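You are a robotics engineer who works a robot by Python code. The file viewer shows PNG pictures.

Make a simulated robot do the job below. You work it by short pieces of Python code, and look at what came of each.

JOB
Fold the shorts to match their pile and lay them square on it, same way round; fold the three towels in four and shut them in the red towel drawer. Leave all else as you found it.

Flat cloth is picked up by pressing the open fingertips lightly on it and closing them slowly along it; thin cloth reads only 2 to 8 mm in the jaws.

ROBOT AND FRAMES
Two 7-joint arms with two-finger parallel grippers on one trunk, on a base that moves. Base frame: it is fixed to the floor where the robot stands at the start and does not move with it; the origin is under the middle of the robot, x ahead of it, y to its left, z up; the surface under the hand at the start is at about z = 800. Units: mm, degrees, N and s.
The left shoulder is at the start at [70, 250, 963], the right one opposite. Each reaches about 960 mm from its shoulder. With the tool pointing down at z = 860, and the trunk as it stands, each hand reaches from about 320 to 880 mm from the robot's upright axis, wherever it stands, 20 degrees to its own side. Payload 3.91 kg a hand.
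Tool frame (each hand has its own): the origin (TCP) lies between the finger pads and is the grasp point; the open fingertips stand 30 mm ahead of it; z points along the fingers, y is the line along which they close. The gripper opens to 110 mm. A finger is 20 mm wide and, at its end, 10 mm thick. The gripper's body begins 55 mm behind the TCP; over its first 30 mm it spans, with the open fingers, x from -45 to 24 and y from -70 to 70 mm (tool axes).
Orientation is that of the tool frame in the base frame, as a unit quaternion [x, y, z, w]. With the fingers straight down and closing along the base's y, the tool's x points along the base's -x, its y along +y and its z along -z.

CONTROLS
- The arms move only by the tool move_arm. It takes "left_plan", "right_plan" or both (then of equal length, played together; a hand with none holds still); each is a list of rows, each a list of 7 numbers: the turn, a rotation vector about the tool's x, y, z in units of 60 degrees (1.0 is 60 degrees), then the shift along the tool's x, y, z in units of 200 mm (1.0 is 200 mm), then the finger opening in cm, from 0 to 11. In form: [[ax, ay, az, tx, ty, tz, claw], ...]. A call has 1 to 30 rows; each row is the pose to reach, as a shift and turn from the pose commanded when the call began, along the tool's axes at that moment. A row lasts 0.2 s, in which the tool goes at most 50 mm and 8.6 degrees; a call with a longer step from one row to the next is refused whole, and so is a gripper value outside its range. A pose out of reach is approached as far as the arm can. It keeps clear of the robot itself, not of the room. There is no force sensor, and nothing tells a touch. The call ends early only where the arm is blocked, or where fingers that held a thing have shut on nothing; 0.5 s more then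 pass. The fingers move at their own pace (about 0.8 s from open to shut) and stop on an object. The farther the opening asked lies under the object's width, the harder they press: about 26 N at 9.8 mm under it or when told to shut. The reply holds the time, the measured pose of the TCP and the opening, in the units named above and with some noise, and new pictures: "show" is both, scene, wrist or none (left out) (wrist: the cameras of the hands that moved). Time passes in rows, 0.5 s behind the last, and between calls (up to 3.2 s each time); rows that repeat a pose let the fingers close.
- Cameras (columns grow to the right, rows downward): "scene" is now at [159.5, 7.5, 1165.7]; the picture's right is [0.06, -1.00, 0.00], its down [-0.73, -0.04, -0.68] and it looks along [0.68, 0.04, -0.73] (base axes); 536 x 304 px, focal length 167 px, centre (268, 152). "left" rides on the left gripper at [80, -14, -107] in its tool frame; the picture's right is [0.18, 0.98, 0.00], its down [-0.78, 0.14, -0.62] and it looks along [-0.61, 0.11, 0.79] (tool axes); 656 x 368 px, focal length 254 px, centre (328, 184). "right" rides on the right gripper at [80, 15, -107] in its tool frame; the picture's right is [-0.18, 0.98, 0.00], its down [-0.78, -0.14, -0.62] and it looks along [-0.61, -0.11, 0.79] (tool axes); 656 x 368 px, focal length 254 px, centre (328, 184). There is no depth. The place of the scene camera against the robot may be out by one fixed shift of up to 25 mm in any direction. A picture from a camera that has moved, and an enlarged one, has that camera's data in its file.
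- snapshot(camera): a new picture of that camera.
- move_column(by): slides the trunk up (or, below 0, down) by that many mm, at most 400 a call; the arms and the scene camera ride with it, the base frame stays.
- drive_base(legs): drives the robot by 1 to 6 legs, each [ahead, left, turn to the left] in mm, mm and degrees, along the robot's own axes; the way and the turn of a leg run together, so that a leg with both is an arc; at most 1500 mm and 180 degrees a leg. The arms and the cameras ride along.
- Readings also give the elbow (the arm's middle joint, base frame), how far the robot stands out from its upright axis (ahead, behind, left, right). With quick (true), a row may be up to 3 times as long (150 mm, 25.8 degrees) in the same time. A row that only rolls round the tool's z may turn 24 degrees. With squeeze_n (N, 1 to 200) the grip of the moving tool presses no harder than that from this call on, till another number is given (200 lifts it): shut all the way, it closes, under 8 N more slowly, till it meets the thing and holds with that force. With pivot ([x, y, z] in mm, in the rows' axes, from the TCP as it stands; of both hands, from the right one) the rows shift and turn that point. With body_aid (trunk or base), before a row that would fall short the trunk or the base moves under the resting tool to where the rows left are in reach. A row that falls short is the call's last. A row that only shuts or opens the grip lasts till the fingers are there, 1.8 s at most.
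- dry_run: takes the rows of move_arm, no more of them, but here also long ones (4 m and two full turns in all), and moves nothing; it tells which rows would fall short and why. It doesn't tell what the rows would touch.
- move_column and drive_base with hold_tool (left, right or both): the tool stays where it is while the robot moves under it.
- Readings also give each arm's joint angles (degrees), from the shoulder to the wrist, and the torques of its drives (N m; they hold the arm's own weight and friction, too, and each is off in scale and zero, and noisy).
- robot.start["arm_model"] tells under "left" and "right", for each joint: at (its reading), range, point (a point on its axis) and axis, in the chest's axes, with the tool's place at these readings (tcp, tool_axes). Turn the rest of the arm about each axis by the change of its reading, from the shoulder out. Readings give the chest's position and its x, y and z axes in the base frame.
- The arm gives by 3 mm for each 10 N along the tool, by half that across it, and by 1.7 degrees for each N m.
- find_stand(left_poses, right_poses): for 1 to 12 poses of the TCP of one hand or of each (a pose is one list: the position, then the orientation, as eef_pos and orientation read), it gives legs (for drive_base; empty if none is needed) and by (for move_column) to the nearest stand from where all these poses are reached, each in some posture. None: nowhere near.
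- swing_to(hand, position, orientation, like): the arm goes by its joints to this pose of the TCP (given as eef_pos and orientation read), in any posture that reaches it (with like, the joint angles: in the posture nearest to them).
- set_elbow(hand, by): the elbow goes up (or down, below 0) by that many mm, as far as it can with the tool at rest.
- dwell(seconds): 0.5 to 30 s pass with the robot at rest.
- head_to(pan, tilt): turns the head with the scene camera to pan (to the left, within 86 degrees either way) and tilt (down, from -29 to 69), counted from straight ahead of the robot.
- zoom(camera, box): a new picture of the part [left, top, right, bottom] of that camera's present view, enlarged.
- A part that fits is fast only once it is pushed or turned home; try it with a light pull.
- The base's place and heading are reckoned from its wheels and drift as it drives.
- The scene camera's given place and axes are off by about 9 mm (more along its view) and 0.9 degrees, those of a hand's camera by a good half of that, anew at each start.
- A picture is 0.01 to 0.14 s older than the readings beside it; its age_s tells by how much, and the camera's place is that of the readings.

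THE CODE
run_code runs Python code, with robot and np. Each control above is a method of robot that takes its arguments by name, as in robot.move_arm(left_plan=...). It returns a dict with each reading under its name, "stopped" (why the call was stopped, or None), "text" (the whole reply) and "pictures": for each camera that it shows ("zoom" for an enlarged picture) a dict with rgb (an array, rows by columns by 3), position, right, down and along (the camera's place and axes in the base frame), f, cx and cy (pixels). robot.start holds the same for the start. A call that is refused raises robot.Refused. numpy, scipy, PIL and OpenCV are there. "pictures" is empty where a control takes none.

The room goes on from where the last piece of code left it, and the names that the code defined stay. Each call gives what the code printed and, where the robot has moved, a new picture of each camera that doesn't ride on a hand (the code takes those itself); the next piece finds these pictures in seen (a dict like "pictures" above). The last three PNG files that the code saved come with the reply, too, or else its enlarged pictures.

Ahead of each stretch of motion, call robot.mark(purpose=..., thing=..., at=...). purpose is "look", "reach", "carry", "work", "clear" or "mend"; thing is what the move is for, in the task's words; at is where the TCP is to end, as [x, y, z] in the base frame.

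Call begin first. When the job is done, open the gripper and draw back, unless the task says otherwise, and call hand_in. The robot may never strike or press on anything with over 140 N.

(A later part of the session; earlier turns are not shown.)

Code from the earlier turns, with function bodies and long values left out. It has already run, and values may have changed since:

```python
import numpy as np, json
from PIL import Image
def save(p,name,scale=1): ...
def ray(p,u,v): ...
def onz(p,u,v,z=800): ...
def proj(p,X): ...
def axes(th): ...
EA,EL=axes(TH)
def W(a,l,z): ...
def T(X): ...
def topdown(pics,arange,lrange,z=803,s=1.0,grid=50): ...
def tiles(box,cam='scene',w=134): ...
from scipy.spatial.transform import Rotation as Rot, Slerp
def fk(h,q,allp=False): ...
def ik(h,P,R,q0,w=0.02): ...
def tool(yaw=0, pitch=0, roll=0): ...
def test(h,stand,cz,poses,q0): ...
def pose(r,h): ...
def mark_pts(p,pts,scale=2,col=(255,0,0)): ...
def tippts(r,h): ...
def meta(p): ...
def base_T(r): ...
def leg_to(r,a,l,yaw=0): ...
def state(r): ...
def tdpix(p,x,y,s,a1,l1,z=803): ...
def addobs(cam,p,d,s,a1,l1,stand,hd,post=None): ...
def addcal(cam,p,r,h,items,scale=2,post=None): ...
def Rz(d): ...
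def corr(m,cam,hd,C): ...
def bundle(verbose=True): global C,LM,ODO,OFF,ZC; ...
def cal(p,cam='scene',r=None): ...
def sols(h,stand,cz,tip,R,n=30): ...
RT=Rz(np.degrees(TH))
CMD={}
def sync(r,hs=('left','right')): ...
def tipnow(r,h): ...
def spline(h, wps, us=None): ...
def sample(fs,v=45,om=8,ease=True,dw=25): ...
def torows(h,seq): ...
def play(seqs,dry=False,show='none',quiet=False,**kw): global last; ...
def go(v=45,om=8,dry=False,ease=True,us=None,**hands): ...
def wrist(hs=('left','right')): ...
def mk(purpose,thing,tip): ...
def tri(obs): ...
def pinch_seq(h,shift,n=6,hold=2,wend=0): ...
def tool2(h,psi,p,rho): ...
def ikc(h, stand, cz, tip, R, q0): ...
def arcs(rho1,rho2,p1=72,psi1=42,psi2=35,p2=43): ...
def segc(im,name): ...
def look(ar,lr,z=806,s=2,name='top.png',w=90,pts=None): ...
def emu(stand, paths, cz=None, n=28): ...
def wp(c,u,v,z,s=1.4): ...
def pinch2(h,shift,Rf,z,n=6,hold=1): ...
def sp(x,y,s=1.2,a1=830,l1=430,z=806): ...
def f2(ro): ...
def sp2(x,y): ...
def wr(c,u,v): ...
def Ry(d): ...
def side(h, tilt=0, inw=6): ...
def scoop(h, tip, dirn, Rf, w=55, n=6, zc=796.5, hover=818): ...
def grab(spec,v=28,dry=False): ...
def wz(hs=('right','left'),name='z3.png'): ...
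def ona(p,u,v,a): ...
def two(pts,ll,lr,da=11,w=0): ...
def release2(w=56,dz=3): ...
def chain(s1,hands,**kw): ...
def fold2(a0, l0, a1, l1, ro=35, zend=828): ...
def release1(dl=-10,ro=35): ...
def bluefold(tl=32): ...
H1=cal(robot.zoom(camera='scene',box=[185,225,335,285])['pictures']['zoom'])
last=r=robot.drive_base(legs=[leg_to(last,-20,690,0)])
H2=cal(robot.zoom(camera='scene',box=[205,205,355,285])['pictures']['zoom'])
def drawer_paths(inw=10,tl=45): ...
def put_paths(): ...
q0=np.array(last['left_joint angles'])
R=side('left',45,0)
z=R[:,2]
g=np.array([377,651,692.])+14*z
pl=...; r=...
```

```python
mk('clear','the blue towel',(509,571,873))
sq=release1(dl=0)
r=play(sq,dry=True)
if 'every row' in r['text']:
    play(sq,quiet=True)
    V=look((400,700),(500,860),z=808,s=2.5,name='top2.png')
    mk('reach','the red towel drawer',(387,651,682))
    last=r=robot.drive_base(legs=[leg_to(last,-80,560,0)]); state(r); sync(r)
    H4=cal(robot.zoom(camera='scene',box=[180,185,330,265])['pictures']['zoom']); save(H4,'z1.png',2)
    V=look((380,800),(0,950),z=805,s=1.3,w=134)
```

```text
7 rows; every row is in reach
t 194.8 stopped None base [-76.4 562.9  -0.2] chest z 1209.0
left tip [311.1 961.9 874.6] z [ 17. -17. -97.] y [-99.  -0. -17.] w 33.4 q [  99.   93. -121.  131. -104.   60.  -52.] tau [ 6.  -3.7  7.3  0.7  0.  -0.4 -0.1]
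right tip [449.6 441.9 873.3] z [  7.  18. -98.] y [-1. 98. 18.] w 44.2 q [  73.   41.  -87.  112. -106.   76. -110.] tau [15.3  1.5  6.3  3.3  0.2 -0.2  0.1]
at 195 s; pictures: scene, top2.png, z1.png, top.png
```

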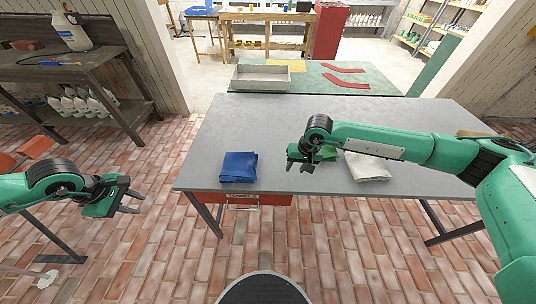

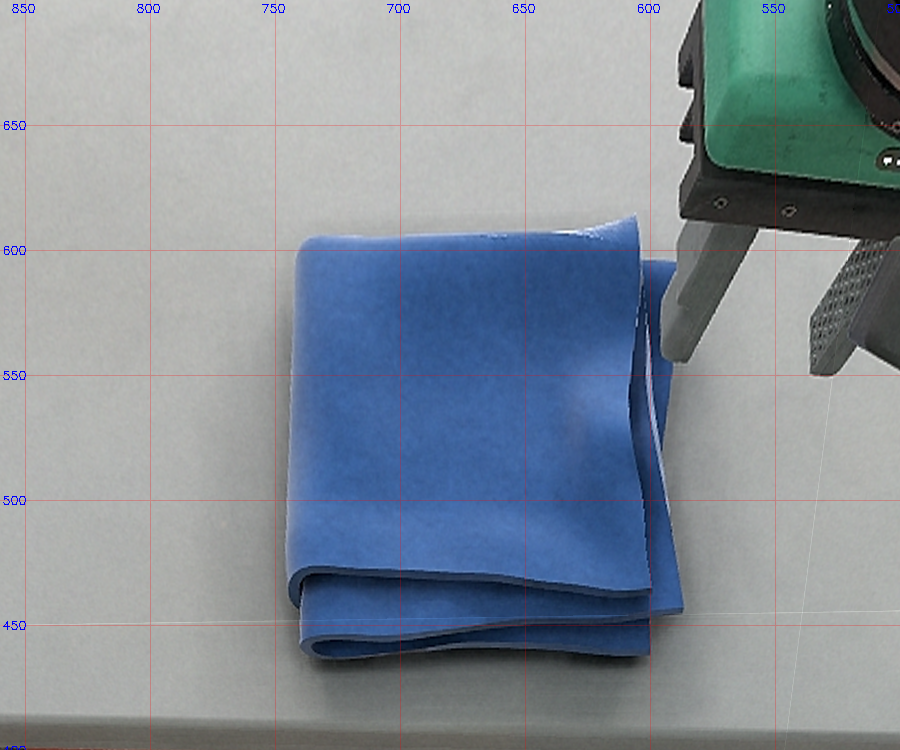

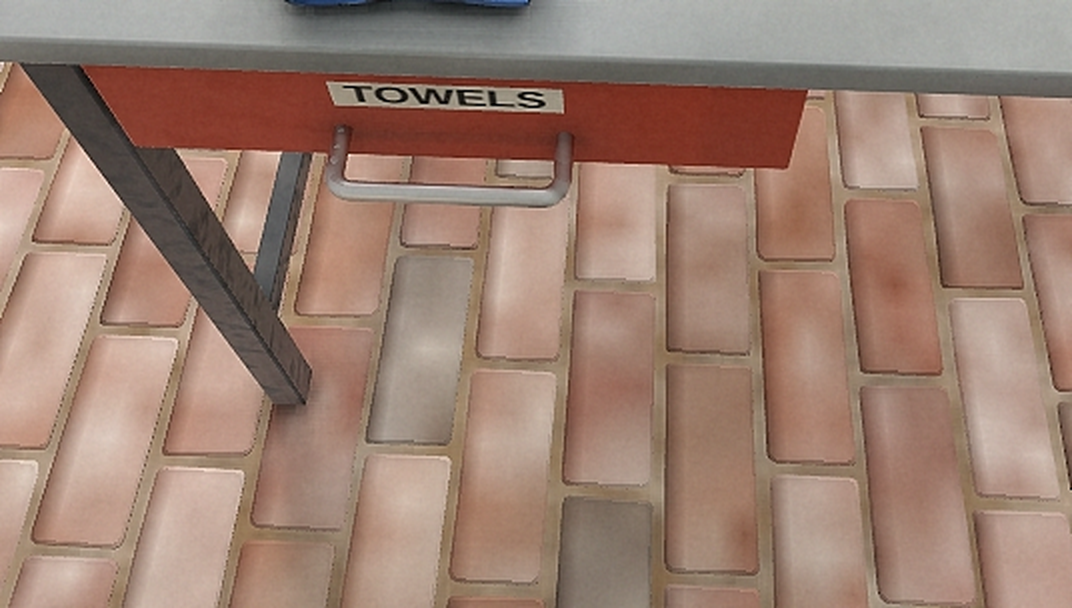

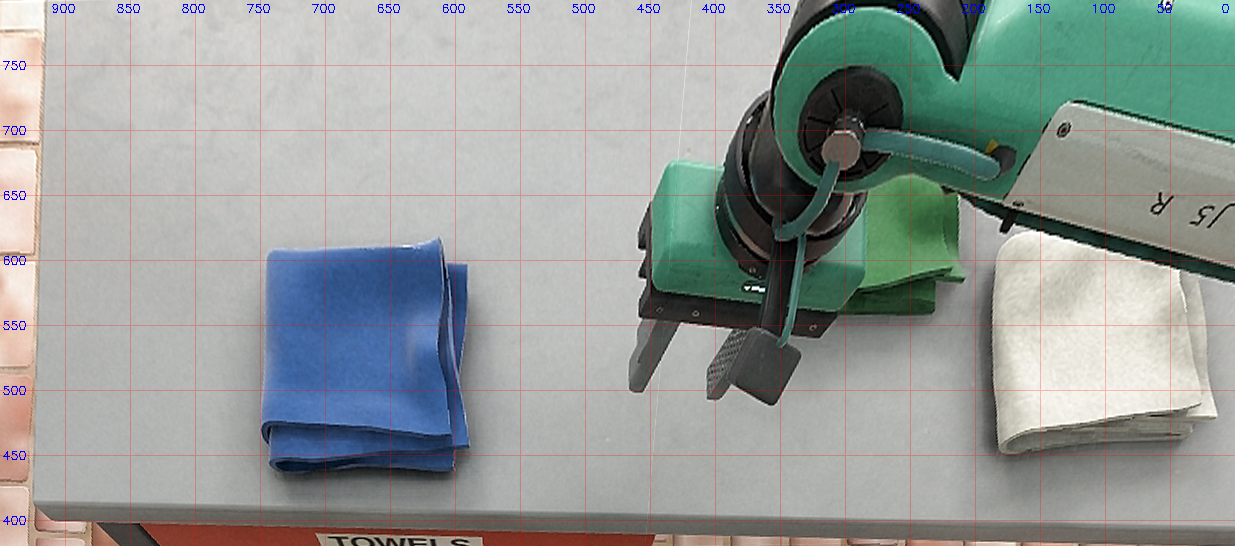

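```python
for n,o in dict(barL=[(H1,384/2,322/2),(H2,364/2,146/2),(H4,339/2,187/2)],barR=[(H1,650/2,334/2),(H2,598/2,154/2),(H4,560/2,196/2)],rootL=[(H1,386/2,238/2),(H2,362/2,81/2),(H4,342/2,131/2)],rootR=[(H1,652/2,247/2),(H2,599/2,89/2),(H4,566/2,137/2)],botR=[(H1,908/2,271/2),(H2,824/2,117/2),(H4,789/2,168/2)]).items(): print(n,tri(o))
print('bar now',T(onz(H4,380/2,192/2,692)),T(onz(H4,530/2,198/2,692)))
b=base_T(last); RH=Rz(1.8)@side('right',48,0); zH=RH[:,2]; gH=np.array([375,653,692.])+14*zH
q=np.array([10,25,-55,120,-25,-65,-28.]); Q=[]
for t in [gH-105*zH,gH,gH-[130,0,0],gH-[255,0,0],gH-[255,0,0]-60*zH]:
    q,e=ikc('left',b,1209,t,RH,q); Q.append(q); print(t,round(e),q.round(0),fk('left',q,True)[2][3].round(0))
qs=np.array(last['left_joint angles'])
for u in np.linspace(0,1,11):
    P,R,pts=fk('left',qs+(Q[0]-qs)*u,True); o=np.array([b[0]+6,b[1],1206])
    print(round(u,1),'tip',(P+30*R[:,2]+o).round(0),'cam',(P+R@[80,-14,-107]+o).round(0),'wrist',(pts[5]+o).round(0),'elbow',(pts[3]+o).round(0))
```

```text
barL (array([379.2, 717.8, 691.2]), [array([-0.8, -0.5]), array([0.7, 0.6]), array([ 0. , -0.1])])
barR (array([375.5, 583.4, 692.5]), [array([-1. , -0.7]), array([0.9, 1.1]), array([ 0.1, -0.4])])
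rootL (array([417.3, 721.9, 688.7]), [array([-0.8, -0. ]), array([0.1, 0.9]), array([ 0.7, -0.7])])
rootR (array([413.9, 580.8, 691.3]), [array([-0.5,  0.1]), array([0. , 0.5]), array([ 0.5, -0.5])])
botR (array([412.4, 437.5, 653.4]), [array([ 0.1, -0.5]), array([0.3, 0.9]), array([-0.2, -0.5])])
bar now [376.  692.3 692. ] [373.6 601.5 692. ]
[307.4 650.9 752.9] 0 [ -4.  26. -59. 127. -34. -81. -25.] [  50.  411. -365.]
[385.4 653.3 682.6] 0 [  2.  24. -56. 111. -28. -70. -22.] [  92.  398. -370.]
[255.4 653.3 682.6] 0 [-11.  28. -62. 120. -43. -73. -15.] [   8.  422. -356.]
[130.4 653.3 682.6] 0 [-23.  31. -70. 122. -59. -76.  -6.] [ -62.  439. -327.]
[ 85.8 651.9 722.8] 0 [-28.  32. -74. 127. -66. -81.  -7.] [ -90.  444. -312.]
0.0 tip [315. 963. 875.] cam [ 302.  908. 1024.] wrist [ 276. 1001. 1089.] elbow [  -9. 1212. 1196.]
0.1 tip [331. 882. 872.] cam [ 315.  864. 1030.] wrist [ 289.  970. 1069.] elbow [  37. 1210. 1198.]
0.2 tip [339. 798. 876.] cam [ 325.  822. 1033.] wrist [ 295.  934. 1043.] elbow [  82. 1202. 1183.]
0.3 tip [343. 719. 890.] cam [ 334.  786. 1034.] wrist [ 294.  894. 1014.] elbow [ 119. 1189. 1153.]
0.4 tip [349. 655. 909.] cam [ 341.  760. 1029.] wrist [285. 851. 985.] elbow [ 145. 1171. 1111.]
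0.5 tip [361. 612. 926.] cam [ 346.  743. 1015.] wrist [268. 809. 959.] elbow [ 157. 1148. 1059.]
0.6 tip [377. 591. 931.] cam [344. 736. 989.] wrist [246. 768. 937.] elbow [ 153. 1120. 1004.]
0.7 tip [391. 591. 915.] cam [331. 734. 952.] wrist [220. 730. 921.] elbow [ 131. 1088.  950.]
0.8 tip [391. 607. 875.] cam [302. 735. 909.] wrist [193. 696. 910.] elbow [  93. 1053.  902.]
0.9 tip [366. 630. 817.] cam [256. 734. 867.] wrist [167. 668. 904.] elbow [  42. 1014.  864.]
1.0 tip [307. 652. 753.] cam [193. 728. 834.] wrist [144. 646. 900.] elbow [-20. 973. 841.]
at 195 s; pictures: none, as the robot has not moved
```

```python
gH=np.array([374.5,651,692.])+14*zH
t0=np.array([280,655,765.]); q,e=ikc('left',b,1209,t0,RH,Q[0]); print(q,e)
mk('reach','the red towel drawer',gH)
R=RT@RH; P=RT@t0-30*R[:,2]
last=r=robot.swing_to(hand='left',position=P.tolist(),orientation=Rot.from_matrix(R).as_quat().tolist(),like=[float(x) for x in q]); state(r)
CMD['left']=(t0,RH)
pl=dict(left=[(gH-38*zH,RH,36)])
r=go(dry=True,**pl)
if 'every row' in r['text']:
    go(v=35,**pl)
    Wc=wrist(['left'])
    bar=[W(376.5+0.028*(l-651),l,692) for l in np.linspace(585,717,7)]
    Image.fromarray(mark_pts(Wc['left'],bar)).save('z3.png')
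    z=cal(robot.zoom(camera='scene',box=[190,180,310,248])['pictures']['zoom']); Image.fromarray(mark_pts(z,tippts(last,'left'))).save('z1.png')
    go(dry=True,left=[(gH,RH,36),(gH+[-255,-7,0],RH,0),(gH+[-255,-7,0]-60*zH,RH,36)])
```

```text
[ -7.1  27.4 -60.3 131.  -36.5 -83.  -25.2] 0.00816051285913926
t 200.3 stopped None base [-76.3 562.9  -0.1] chest z 1208.6
left tip [279.6 655.  765.4] z [ 75.   2. -67.] y [67.  2. 75.] w 33.4 q [ -7.  27. -60. 131. -36. -82. -26.] tau [ 1.6  1.7  1.1  7.6 -0.7  0.3  0. ]
right tip [449.6 440.5 873. ] z [  7.  18. -98.] y [-1. 98. 18.] w 44.2 q [  73.   41.  -87.  112. -106.   76. -110.] tau [15.6  2.   6.5  3.2  0.1 -0.3  0.1]
4 rows; every row is in reach
t 201.5 stopped None base [-76.3 562.9  -0.1] chest z 1208.6
left tip [357.  650.4 707.9] z [ 74.   3. -67.] y [67.  2. 74.] w 36.3 q [ -0.  24. -56. 117. -30. -73. -24.] tau [ 5.7  0.4  2.   7.5 -0.7  0.3  0. ]
right tip [449.6 440.5 873. ] z [  7.  18. -98.] y [-1. 98. 18.] w 44.2 q [  73.   41.  -87.  112. -106.   76. -110.] tau [15.8  2.1  6.3  3.2  0.1 -0.3  0.1]
left off cmd [ 0.3 -0.1 -0.1]
10 rows; every row is in reach
at 201 s; pictures: scene, z3.png, z1.png
```

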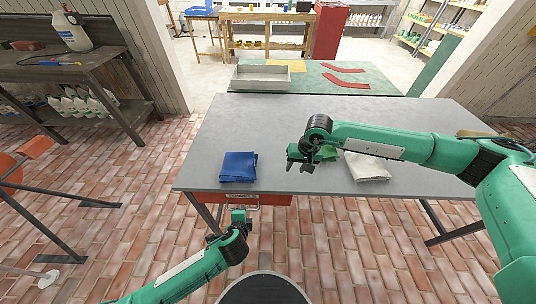

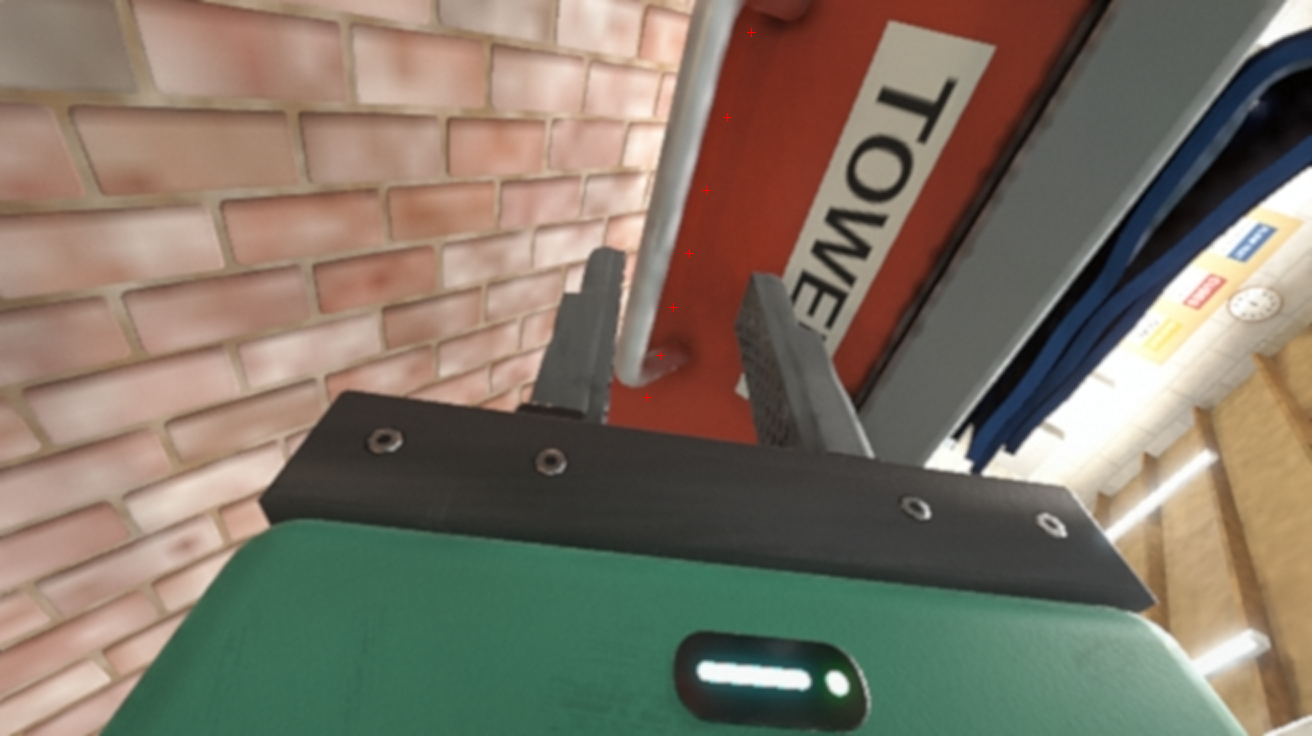

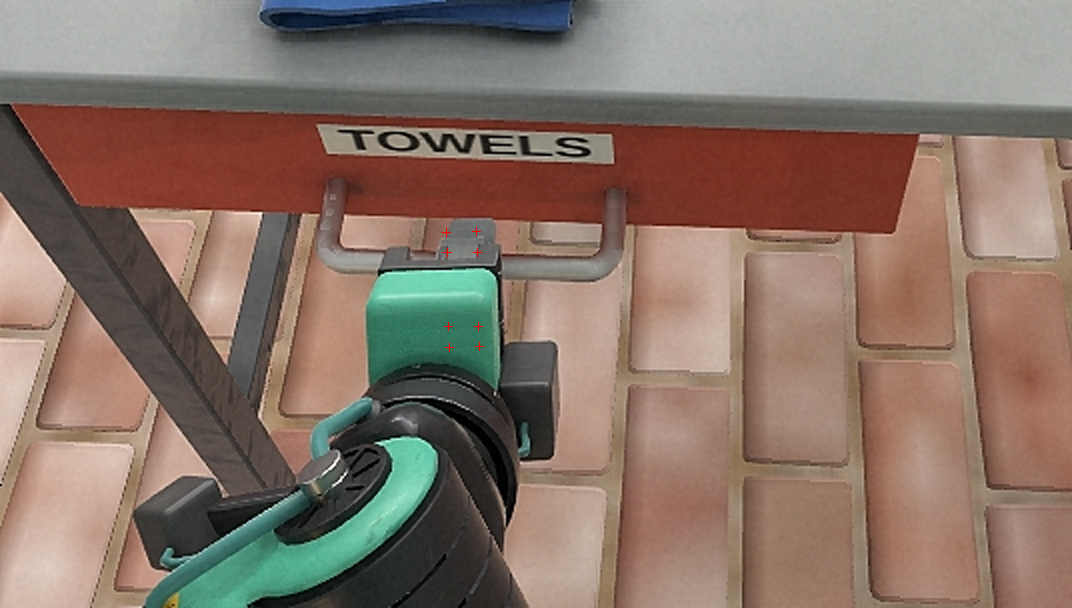

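```python
pc=Wc['left']; o,d1=ray(pc,718/2,10/2); _,d2=ray(pc,633/2,350/2); n=RT.T@np.cross(d1,d2); o=RT.T@o
c=np.array([374.5,651,692.]); yH=RH[:,1]; s=((o-c)@n)/(yH@n); print('bar off along y',s)
c2=c+yH*s*0.9; gH=c2+15*zH; print(c2,gH)
mk('reach','the red towel drawer',gH)
sq=sample({'left':spline('left',[(gH-22*zH,RH,36),(gH,RH,36)])},v=22)
sq['left']+=[(gH,RH,0)]*3
play(sq)
wz(['left'],'z1.png')
```

```text
bar off along y -9.603840776561476
[368.7 650.8 685.6] [379.9 651.2 675.5]
t 203.3 stopped None base [-76.3 562.9  -0.2] chest z 1208.6
left tip [380.4 651.4 676.2] z [ 74.   3. -67.] y [67.  1. 74.] w 12.3 q [  1.  24. -55. 110. -29. -69. -23.] tau [4.7 0.7 1.2 6.5 0.  0.1 0.4]
right tip [449.6 440.5 872.9] z [  7.  18. -98.] y [-1. 98. 18.] w 44.2 q [  73.   41.  -87.  112. -106.   76. -110.] tau [15.7  1.8  6.6  3.4  0.1 -0.3  0.1]
left off cmd [0.6 0.2 0.6]
at 203 s; pictures: scene, z1.png
```

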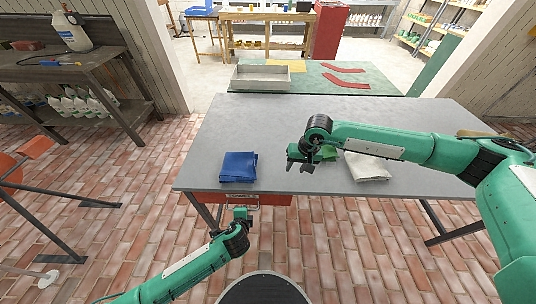

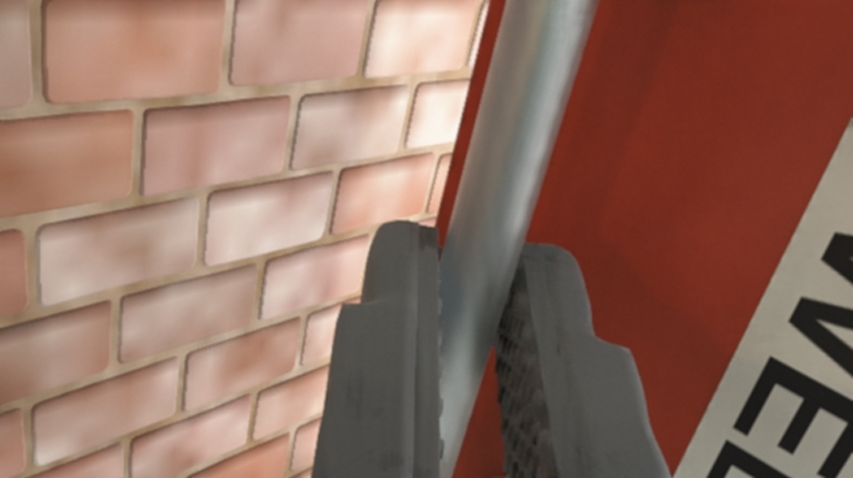

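```python
RH2=Rz(-0.8)@side('right',48,0); OUT=np.array([-1,0.022,0])
mk('work','the red towel drawer',gH+200*OUT)
go(v=26,left=[(gH+40*OUT,RH2,0),(gH+200*OUT,RH2,0)])
z=cal(robot.zoom(camera='scene',box=[160,175,330,290])['pictures']['zoom']); save(z,'z1.png',2); D1=z
Wc=wrist(['left']); save(Wc['left'],'z3.png',1.4)
```

```text
t 205.6 stopped None base [-76.3 562.9  -0.1] chest z 1209.0
left tip [185.9 656.5 677.5] z [ 76.  -1. -65.] y [65. -2. 76.] w 11.9 q [-19.  31. -64. 121. -53. -70. -12.] tau [-10.6   2.2  -6.3   5.3   1.6   0.1   0.4]
right tip [450.  440.8 872.7] z [  7.  18. -98.] y [-1. 98. 18.] w 44.2 q [  73.   41.  -87.  112. -106.   76. -110.] tau [15.2  1.6  6.5  3.   0.1 -0.3  0.1]
left off cmd [6.  1.  1.9]
at 206 s; pictures: scene, z1.png, z3.png
```

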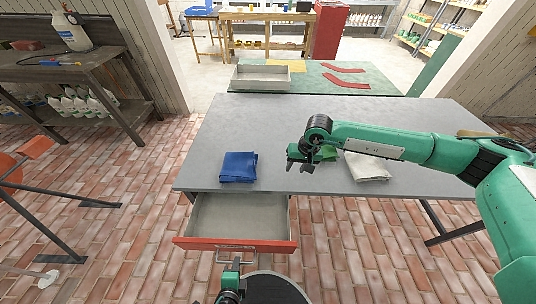

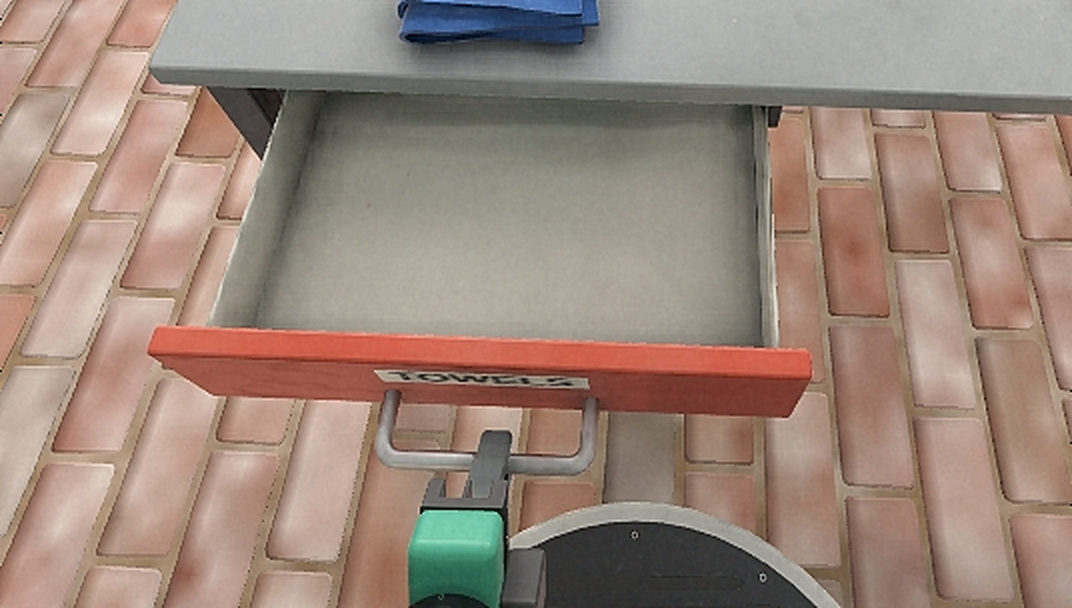

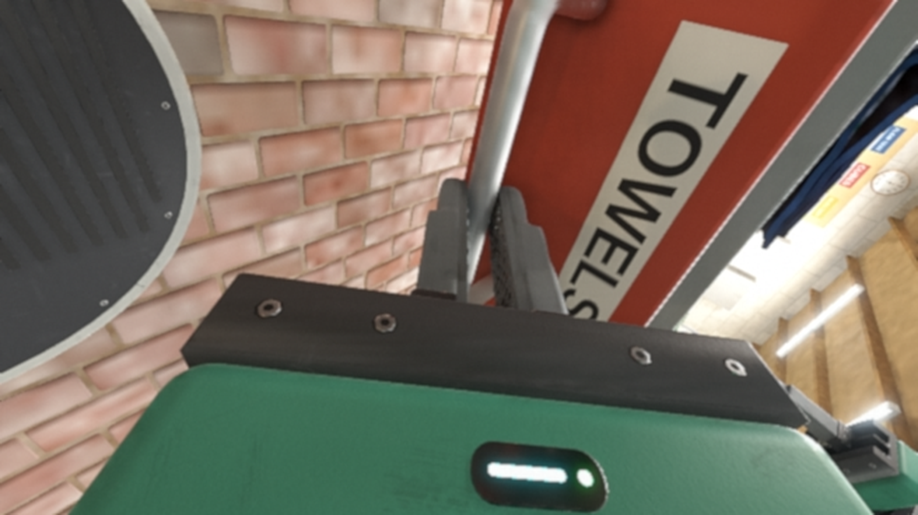

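```python
mk('work','the red towel drawer',gH+265*OUT)
r=go(v=15,left=[(gH+211*OUT,RH2,0)])
off=(tipnow(r,'left')-CMD['left'][0])[0]
if off<9:
    r=go(v=22,left=[(gH+265*OUT,RH2,0)])
z=cal(robot.zoom(camera='scene',box=[150,180,330,304])['pictures']['zoom']); save(z,'z1.png',2); D2=z
```

```text
t 206.2 stopped None base [-76.3 562.9  -0.2] chest z 1208.1
left tip [174.8 657.1 677.5] z [ 76.  -1. -65.] y [65. -2. 76.] w 11.9 q [-20.  31. -65. 121. -54. -70. -11.] tau [-10.3   2.3  -6.4   4.8   1.6   0.1   0.4]
right tip [449.7 440.7 872.9] z [  7.  18. -98.] y [-1. 98. 18.] w 44.2 q [  73.   41.  -87.  112. -106.   76. -110.] tau [15.9  2.1  6.6  3.2  0.1 -0.3  0.1]
left off cmd [5.9 1.3 1.9]
t 207.4 stopped None base [-76.3 562.9  -0.2] chest z 1208.2
left tip [121.7 658.6 678.1] z [ 75.  -1. -66.] y [66. -3. 75.] w 11.9 q [-26.  32. -67. 121. -62. -72.  -7.] tau [-14.2   0.7  -9.1   2.9   2.1   0.9   0.4]
right tip [450.  440.8 872.8] z [  7.  18. -98.] y [-1. 98. 18.] w 44.2 q [  73.   41.  -87.  112. -106.   76. -110.] tau [15.3  1.4  6.4  2.9  0.1 -0.3  0.1]
left off cmd [6.8 1.6 2.6]
at 208 s; pictures: scene, z1.png
```

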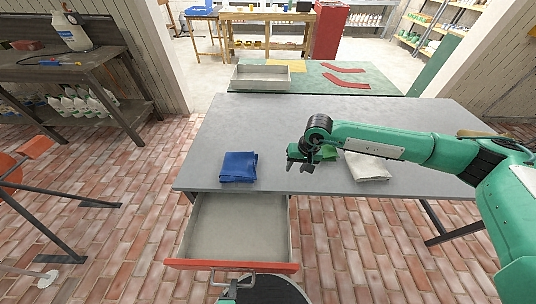

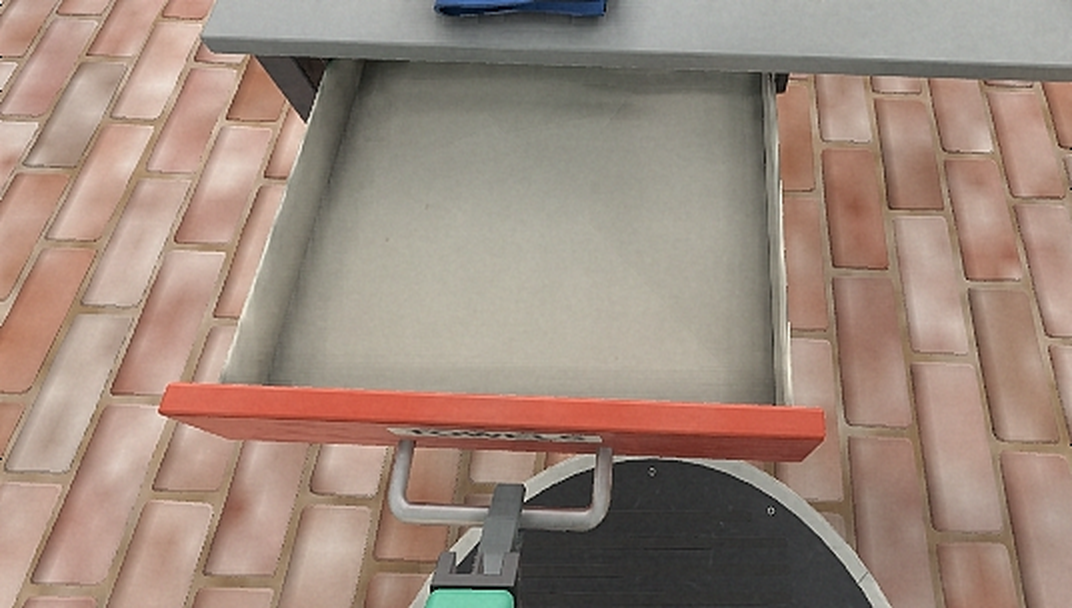

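```python
def onl(p,u,v,l):
    o,d=ray(p,u,v); return T(o+d*(l-o@EL)/(d@EL))
print('front top outer',ona(D2,159/2,412/2,159),ona(D2,824/2,438/2,149))
for z in (660,670,680): print(z,'floor L',T(onz(D2,272/2,378/2,z)),T(onz(D2,352/2,110/2,z)),'floor R',T(onz(D2,773/2,398/2,z)),T(onz(D2,760/2,120/2,z)))
for z in (735,745,755): print(z,'top L',T(onz(D2,226/2,376/2,z)),T(onz(D2,330/2,70/2,z)),'top R',T(onz(D2,784/2,398/2,z)),T(onz(D2,768/2,90/2,z)))
print('front inner',T(onz(D2,169/2,383/2,765)),T(onz(D2,821/2,408/2,765)))
# specks on the floor seen at two drawer places give its height
d=258.2-194.0
for z in (655,665,675): print(z,T(onz(D1,369/2,206/2,z))-T(onz(D2,387/2,240/2,z)),d)
a=robot.zoom(camera='scene',box=[170,215,230,272])['pictures']['zoom']; b_=robot.zoom(camera='scene',box=[265,215,325,272])['pictures']['zoom']
Image.fromarray(np.hstack([mark_pts(a,[],2),mark_pts(b_,[],2)])).save('z1.png')
```

```text
front top outer [159.  842.7 821.3] [149.  455.4 830.6]
660 floor L [202.9 847.9 660. ] [420.2 844.7 660. ] floor R [193.7 463.2 660. ] [415.9 459.1 660. ]
670 floor L [201.3 843.8 670. ] [415.6 840.7 670. ] floor R [192.2 464.3 670. ] [411.3 460.3 670. ]
680 floor L [199.6 839.8 680. ] [411.1 836.7 680. ] floor R [190.7 465.5 680. ] [406.8 461.6 680. ]
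735 top L [191.6 849.5 735. ] [422.6 843.8 735. ] top R [182.5 464.4 735. ] [409.5 459.6 735. ]
745 top L [189.9 845.  745. ] [417.5 839.4 745. ] top R [181.  465.7 745. ] [404.5 461.  745. ]
755 top L [188.3 840.4 755. ] [412.3 835.  755. ] top R [179.5 467.  755. ] [399.6 462.3 755. ]
front inner [182.3 871.6 765. ] [172.7 444.6 765. ]
655 [63.6 -1.6  0. ] 64.19999999999999
665 [62.7 -1.5  0. ] 64.19999999999999
675 [61.9 -1.5  0. ] 64.19999999999999
at 208 s; pictures: none, as the robot has not moved
```

```python
mk('reach','the blue towel',(515,615,800))
pl=dict(left=[(gH+259*OUT+[0,1,2],RH2,0)],right=[((515,615,880),tool(0,4,4.5),68)])
r=go(dry=True,**pl)
if 'every row' in r['text']:
    go(**pl)
    Wc=wrist(['right'])
    Image.fromarray(topdown(Wc['right'],(410,650),(520,780),z=803,s=3,grid=20)).save('top2.png')
```

```text
6 rows; every row is in reach
t 209.3 stopped None base [-76.4 562.9  -0.1] chest z 1208.1
left tip [120.9 658.7 678.1] z [ 75.  -1. -67.] y [67. -3. 75.] w 11.9 q [-26.  32. -67. 121. -61. -72.  -8.] tau [-6.9  1.6 -2.7  6.5 -0.2  0.4  0.7]
right tip [514.7 614.6 880.1] z [  7.   8. -99.] y [ -1. 100.   8.] w 66.2 q [  77.   12.  -89.   86. -105.   82. -106.] tau [18.6 -0.3  6.7  3.1 -0.1 -0.2  0.1]
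left off cmd [0.  0.8 0.6]
right off cmd [-0.3 -0.4  0.1]
at 209 s; pictures: scene, top2.png
```

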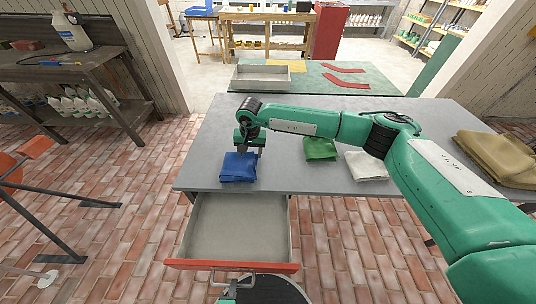

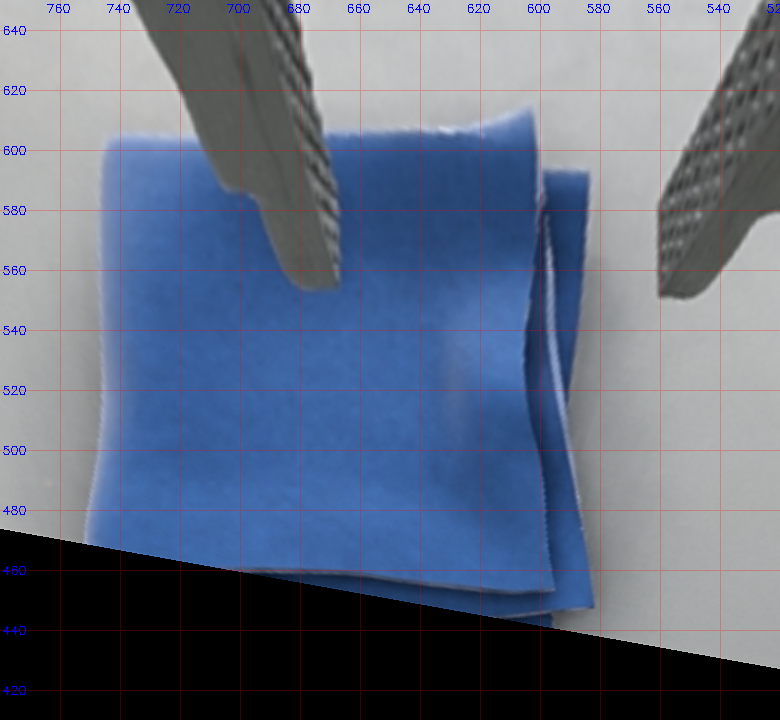

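```python
state(last)
def pick4(a,ledge,w=68):
    return {'right':scoop('right',(a,ledge-7+w/2),(0,1,0),lambda u:tool(0,4,4.5+6*u*u),w=w,n=7,hover=835,zc=799.5)}
mk('reach','the blue towel',(516,617,800))
r=grab(pick4(516,590))
wz(['right'],'z1.png')
```

```text
t 209.3 stopped None base [-76.4 562.9  -0.1] chest z 1208.1
left tip [120.9 658.7 678.1] z [ 75.  -1. -67.] y [67. -3. 75.] w 11.9 q [-26.  32. -67. 121. -61. -72.  -8.] tau [-6.9  1.6 -2.7  6.5 -0.2  0.4  0.7]
right tip [514.7 614.6 880.1] z [  7.   8. -99.] y [ -1. 100.   8.] w 66.2 q [  77.   12.  -89.   86. -105.   82. -106.] tau [18.6 -0.3  6.7  3.1 -0.1 -0.2  0.1]
12 rows; every row is in reach
t 212.1 stopped None base [-76.3 562.9  -0.2] chest z 1208.3
left tip [120.8 658.7 678. ] z [ 75.  -1. -67.] y [67. -2. 75.] w 11.9 q [-26.  32. -67. 121. -61. -72.  -8.] tau [-7.   1.  -3.3  6.7  0.1  0.6  0.6]
right tip [517.1 647.1 806.4] z [  7.  19. -98.] y [-1. 98. 19.] w 11.9 q [  70.    9.  -90.   79. -109.   72. -109.] tau [12.5 -1.4  2.8  2.5  0.4 -0.3  0. ]
right off cmd [ 1.1 -0.9  6.9]
at 212 s; pictures: scene, z1.png
```

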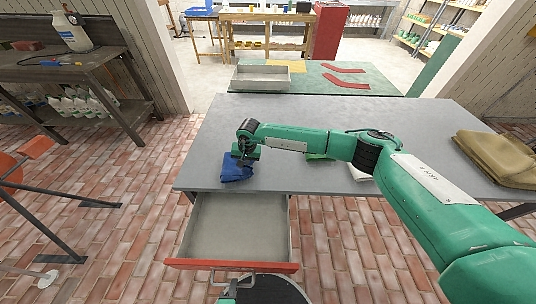

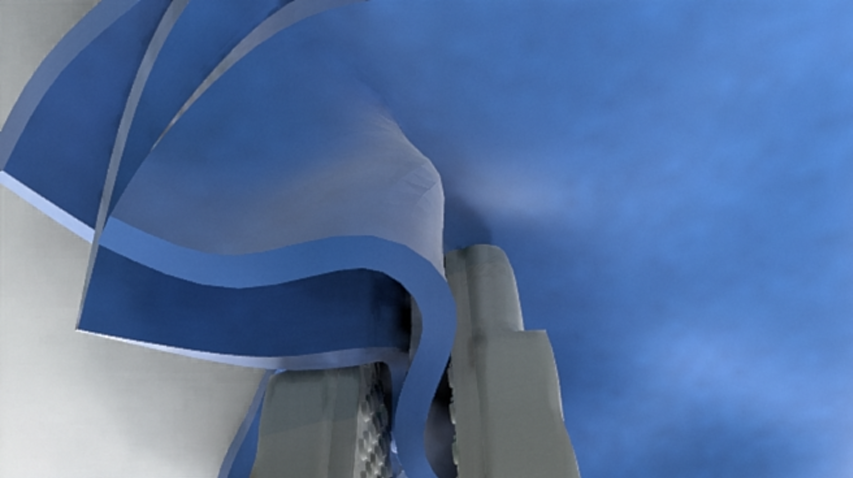

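```python
mk('carry','the blue towel',(510,700,915))
go(v=28,right=[((516,655,835),tool(0,4,7),0),((512,700,915),tool(0,4,2),0)])
Wc=wrist(['right']); save(Wc['right'],'z3.png',1.6)
z=robot.zoom(camera='scene',box=[190,115,290,195])['pictures']['zoom']; save(z,'z1.png',2)
```

```text
t 213.7 stopped None base [-76.3 562.9  -0.2] chest z 1208.3
left tip [120.9 658.6 678. ] z [ 75.  -1. -67.] y [67. -2. 75.] w 11.9 q [-26.  32. -67. 121. -61. -72.  -8.] tau [-6.9  1.9 -2.5  6.9 -0.   0.5  0.6]
right tip [511.7 699.7 914.9] z [   7.    4. -100.] y [ -0. 100.   4.] w 10.8 q [  81.   -1.  -88.   75. -103.   86. -104.] tau [19.  -0.8  6.5  2.5 -0.1 -0.2  0. ]
right off cmd [-0.3 -0.3 -0.1]
at 214 s; pictures: scene, z3.png, z1.png
```

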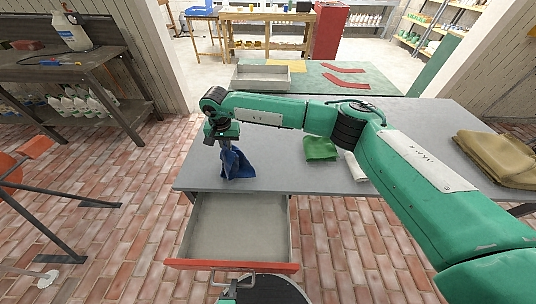

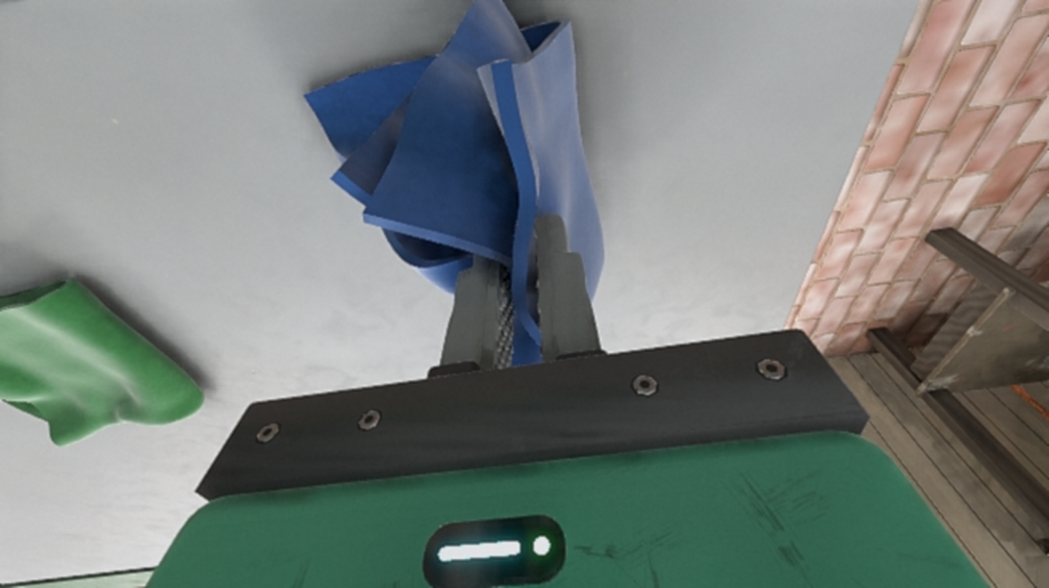

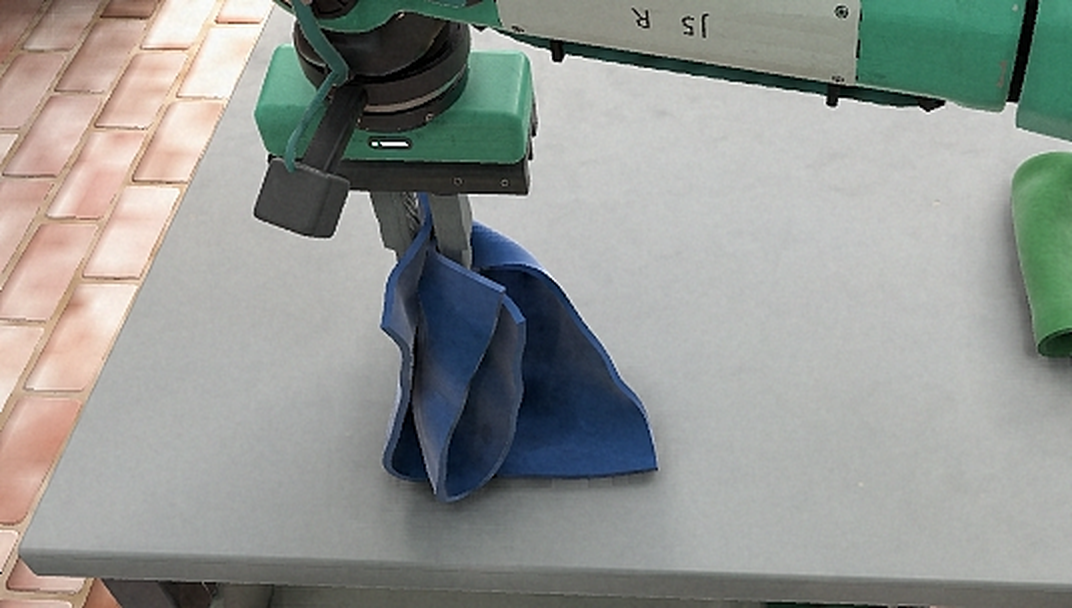

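```python
mk('mend','the blue towel',(516,590,880))
pl=[((514,680,868),tool(0,4,6),0),((516,646,819),tool(0,4,14),0)]
s1=sample({'right':spline('right',pl)},v=26)
sq=chain(s1,dict(right=[((516,624,824),tool(0,4,14),54),((516,580,832),tool(0,4,8),54),((530,575,880),tool(-10,4,2),60)]),v=26,dw=20,us=[0,0.35,0.7,1])
r=play(sq,dry=True)
if 'every row' in r['text']:
    play(sq)
    V=look((400,700),(520,860),z=808,s=2.5)
    Wc=wrist(['right']); save(Wc['right'],'z3.png',1.6)
```

```text
14 rows; every row is in reach
t 217.7 stopped None base [-76.3 562.9  -0.2] chest z 1209.1
left tip [120.8 658.7 678.1] z [ 75.  -1. -67.] y [67. -2. 75.] w 11.9 q [-26.  32. -67. 121. -61. -72.  -8.] tau [-7.   1.7 -2.9  6.8  0.1  0.5  0.6]
right tip [529.9 574.6 880.2] z [   7.    2. -100.] y [17. 98.  3.] w 59.8 q [  77.   15.  -89.   86. -106.   84.  -99.] tau [18.5  0.1  6.5  2.7 -0.  -0.2  0. ]
right off cmd [-0.1 -0.4  0.2]
at 218 s; pictures: scene, top.png, z3.png
```

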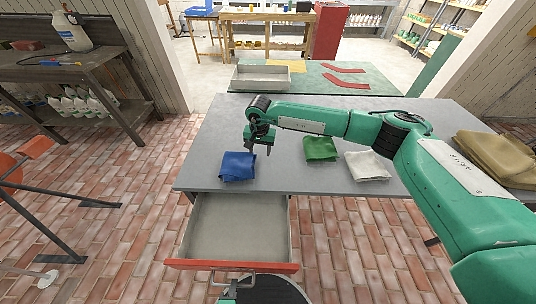

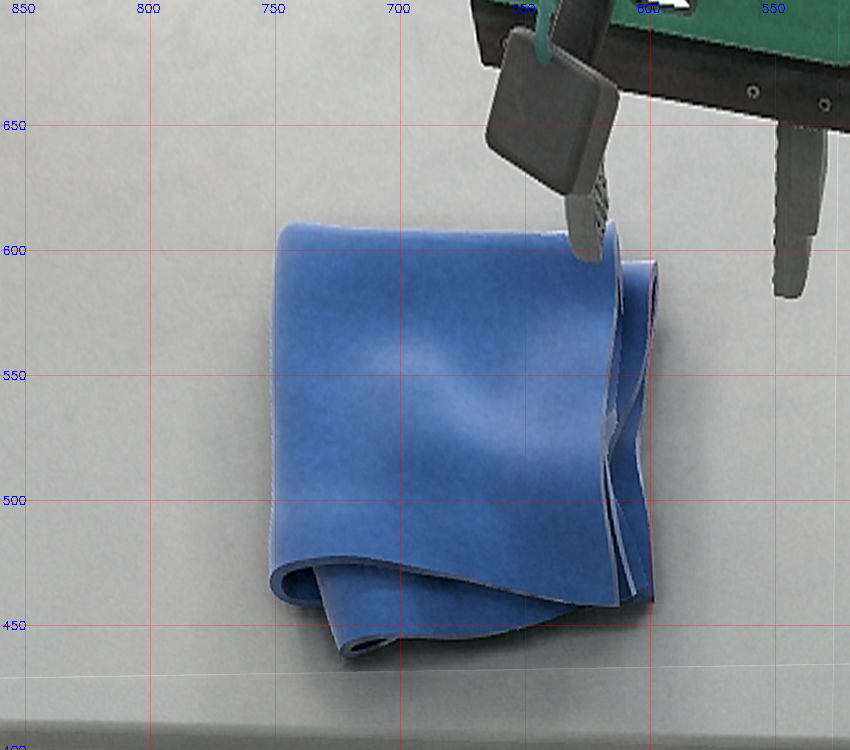

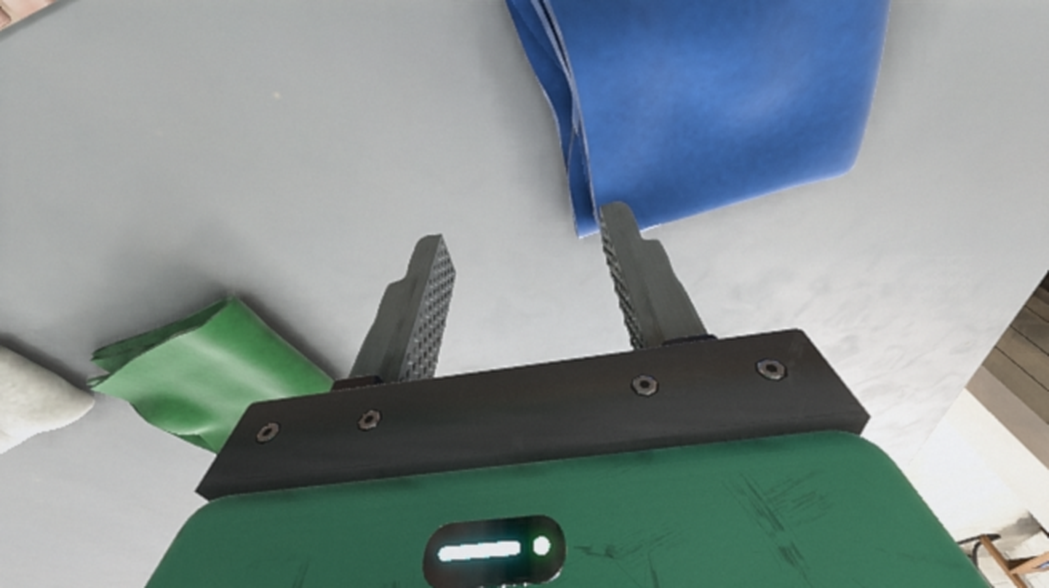

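```python
def pickfar(aedge,l,w=66):
    return {'right':scoop('right',(aedge+7-w/2,l),(-1,0,0),lambda u:side('right',-6.5-7*u*u,4),w=w,n=7,hover=840,zc=801)}
mk('mend','the blue towel',(564,666,801))
pl=dict(right=[((564,664,875),side('right',-6.5,4),66)])
r=go(dry=True,**pl)
if 'every row' in r['text']:
    go(**pl)
    Wc=wrist(['right'])
    Image.fromarray(topdown(Wc['right'],(440,660),(560,780),z=805,s=3,grid=20)).save('top2.png')
```

```text
12 rows; every row is in reach
t 220.6 stopped None base [-76.3 562.9  -0.2] chest z 1209.1
left tip [120.8 658.7 678. ] z [ 75.  -1. -67.] y [67. -2. 75.] w 11.9 q [-26.  32. -67. 121. -61. -72.  -8.] tau [-6.7  2.  -2.6  6.6  0.1  0.4  0.6]
right tip [563.8 663.7 875.2] z [-11.   7. -99.] y [ 99.   0. -12.] w 66.0 q [  75.   -2.  -81.   57. -100.   89.  -32.] tau [20.1 -1.4  5.4  3.9  0.1 -0.2  0.1]
right off cmd [-0.2 -0.3  0.2]
at 221 s; pictures: scene, top2.png
```

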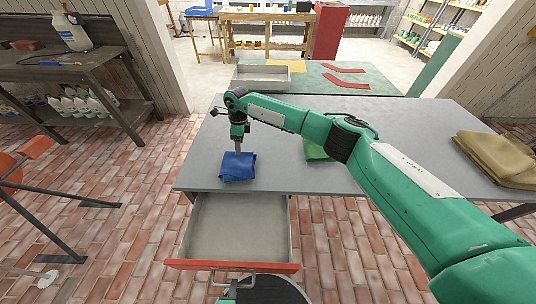

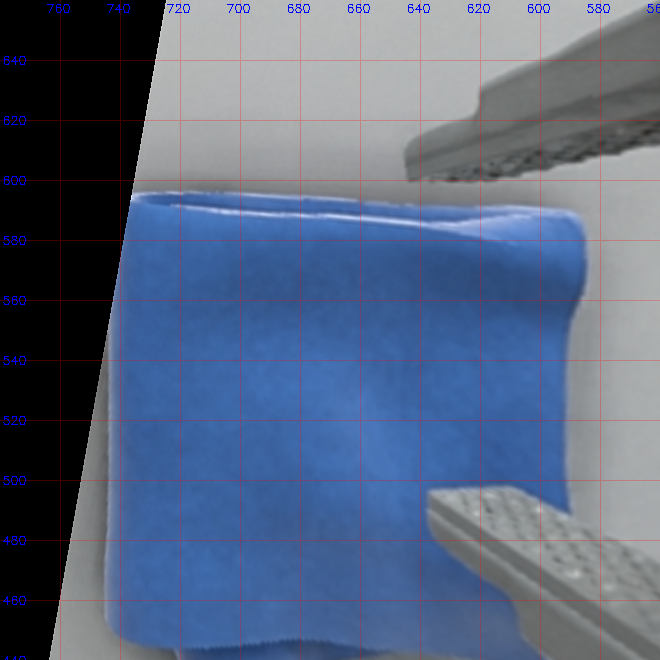

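```python
r=grab(pickfar(593,664))
wz(['right'],'z2.png')
if r['right_gripper_width']>8:
    mk('carry','the blue towel',(505,666,925))
    go(v=28,right=[((533,664,835),side('right',-9,4),0),((505,666,925),side('right',-2,4),0)])
    Wc=wrist(['right']); save(Wc['right'],'z3.png',1.6)
    z=robot.zoom(camera='scene',box=[190,115,290,195])['pictures']['zoom']; save(z,'z1.png',2)
```

```text
12 rows; every row is in reach
t 223.7 stopped None base [-76.3 562.9  -0.2] chest z 1208.7
left tip [120.8 658.7 678. ] z [ 75.  -1. -67.] y [67. -2. 75.] w 11.9 q [-26.  32. -67. 121. -61. -72.  -8.] tau [-6.9  1.5 -2.9  6.5  0.1  0.4  0.6]
right tip [539.1 664.4 807.5] z [-23.   8. -97.] y [ 97.  -0. -23.] w 15.8 q [  69.   -4.  -82.   51. -100.   88.  -36.] tau [13.5 -2.5  2.4  3.8  0.4 -0.1  0.1]
right off cmd [2.1 0.4 6.5]
t 225.2 stopped None base [-76.3 562.9  -0.2] chest z 1208.4
left tip [120.8 658.7 678. ] z [ 74.  -1. -67.] y [67. -2. 74.] w 11.9 q [-26.  32. -67. 121. -61. -72.  -8.] tau [-7.   1.2 -2.5  6.4 -0.2  0.1  0.5]
right tip [504.3 665.8 925.3] z [  -4.    7. -100.] y [100.  -0.  -4.] w 14.5 q [  76.    4.  -80.   78. -102.   92.  -17.] tau [19.5 -1.8  6.7  3.1  0.2 -0.1  0.1]
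right off cmd [-0.7 -0.2  0.3]
at 226 s; pictures: scene, z2.png, z3.png, z1.png
```

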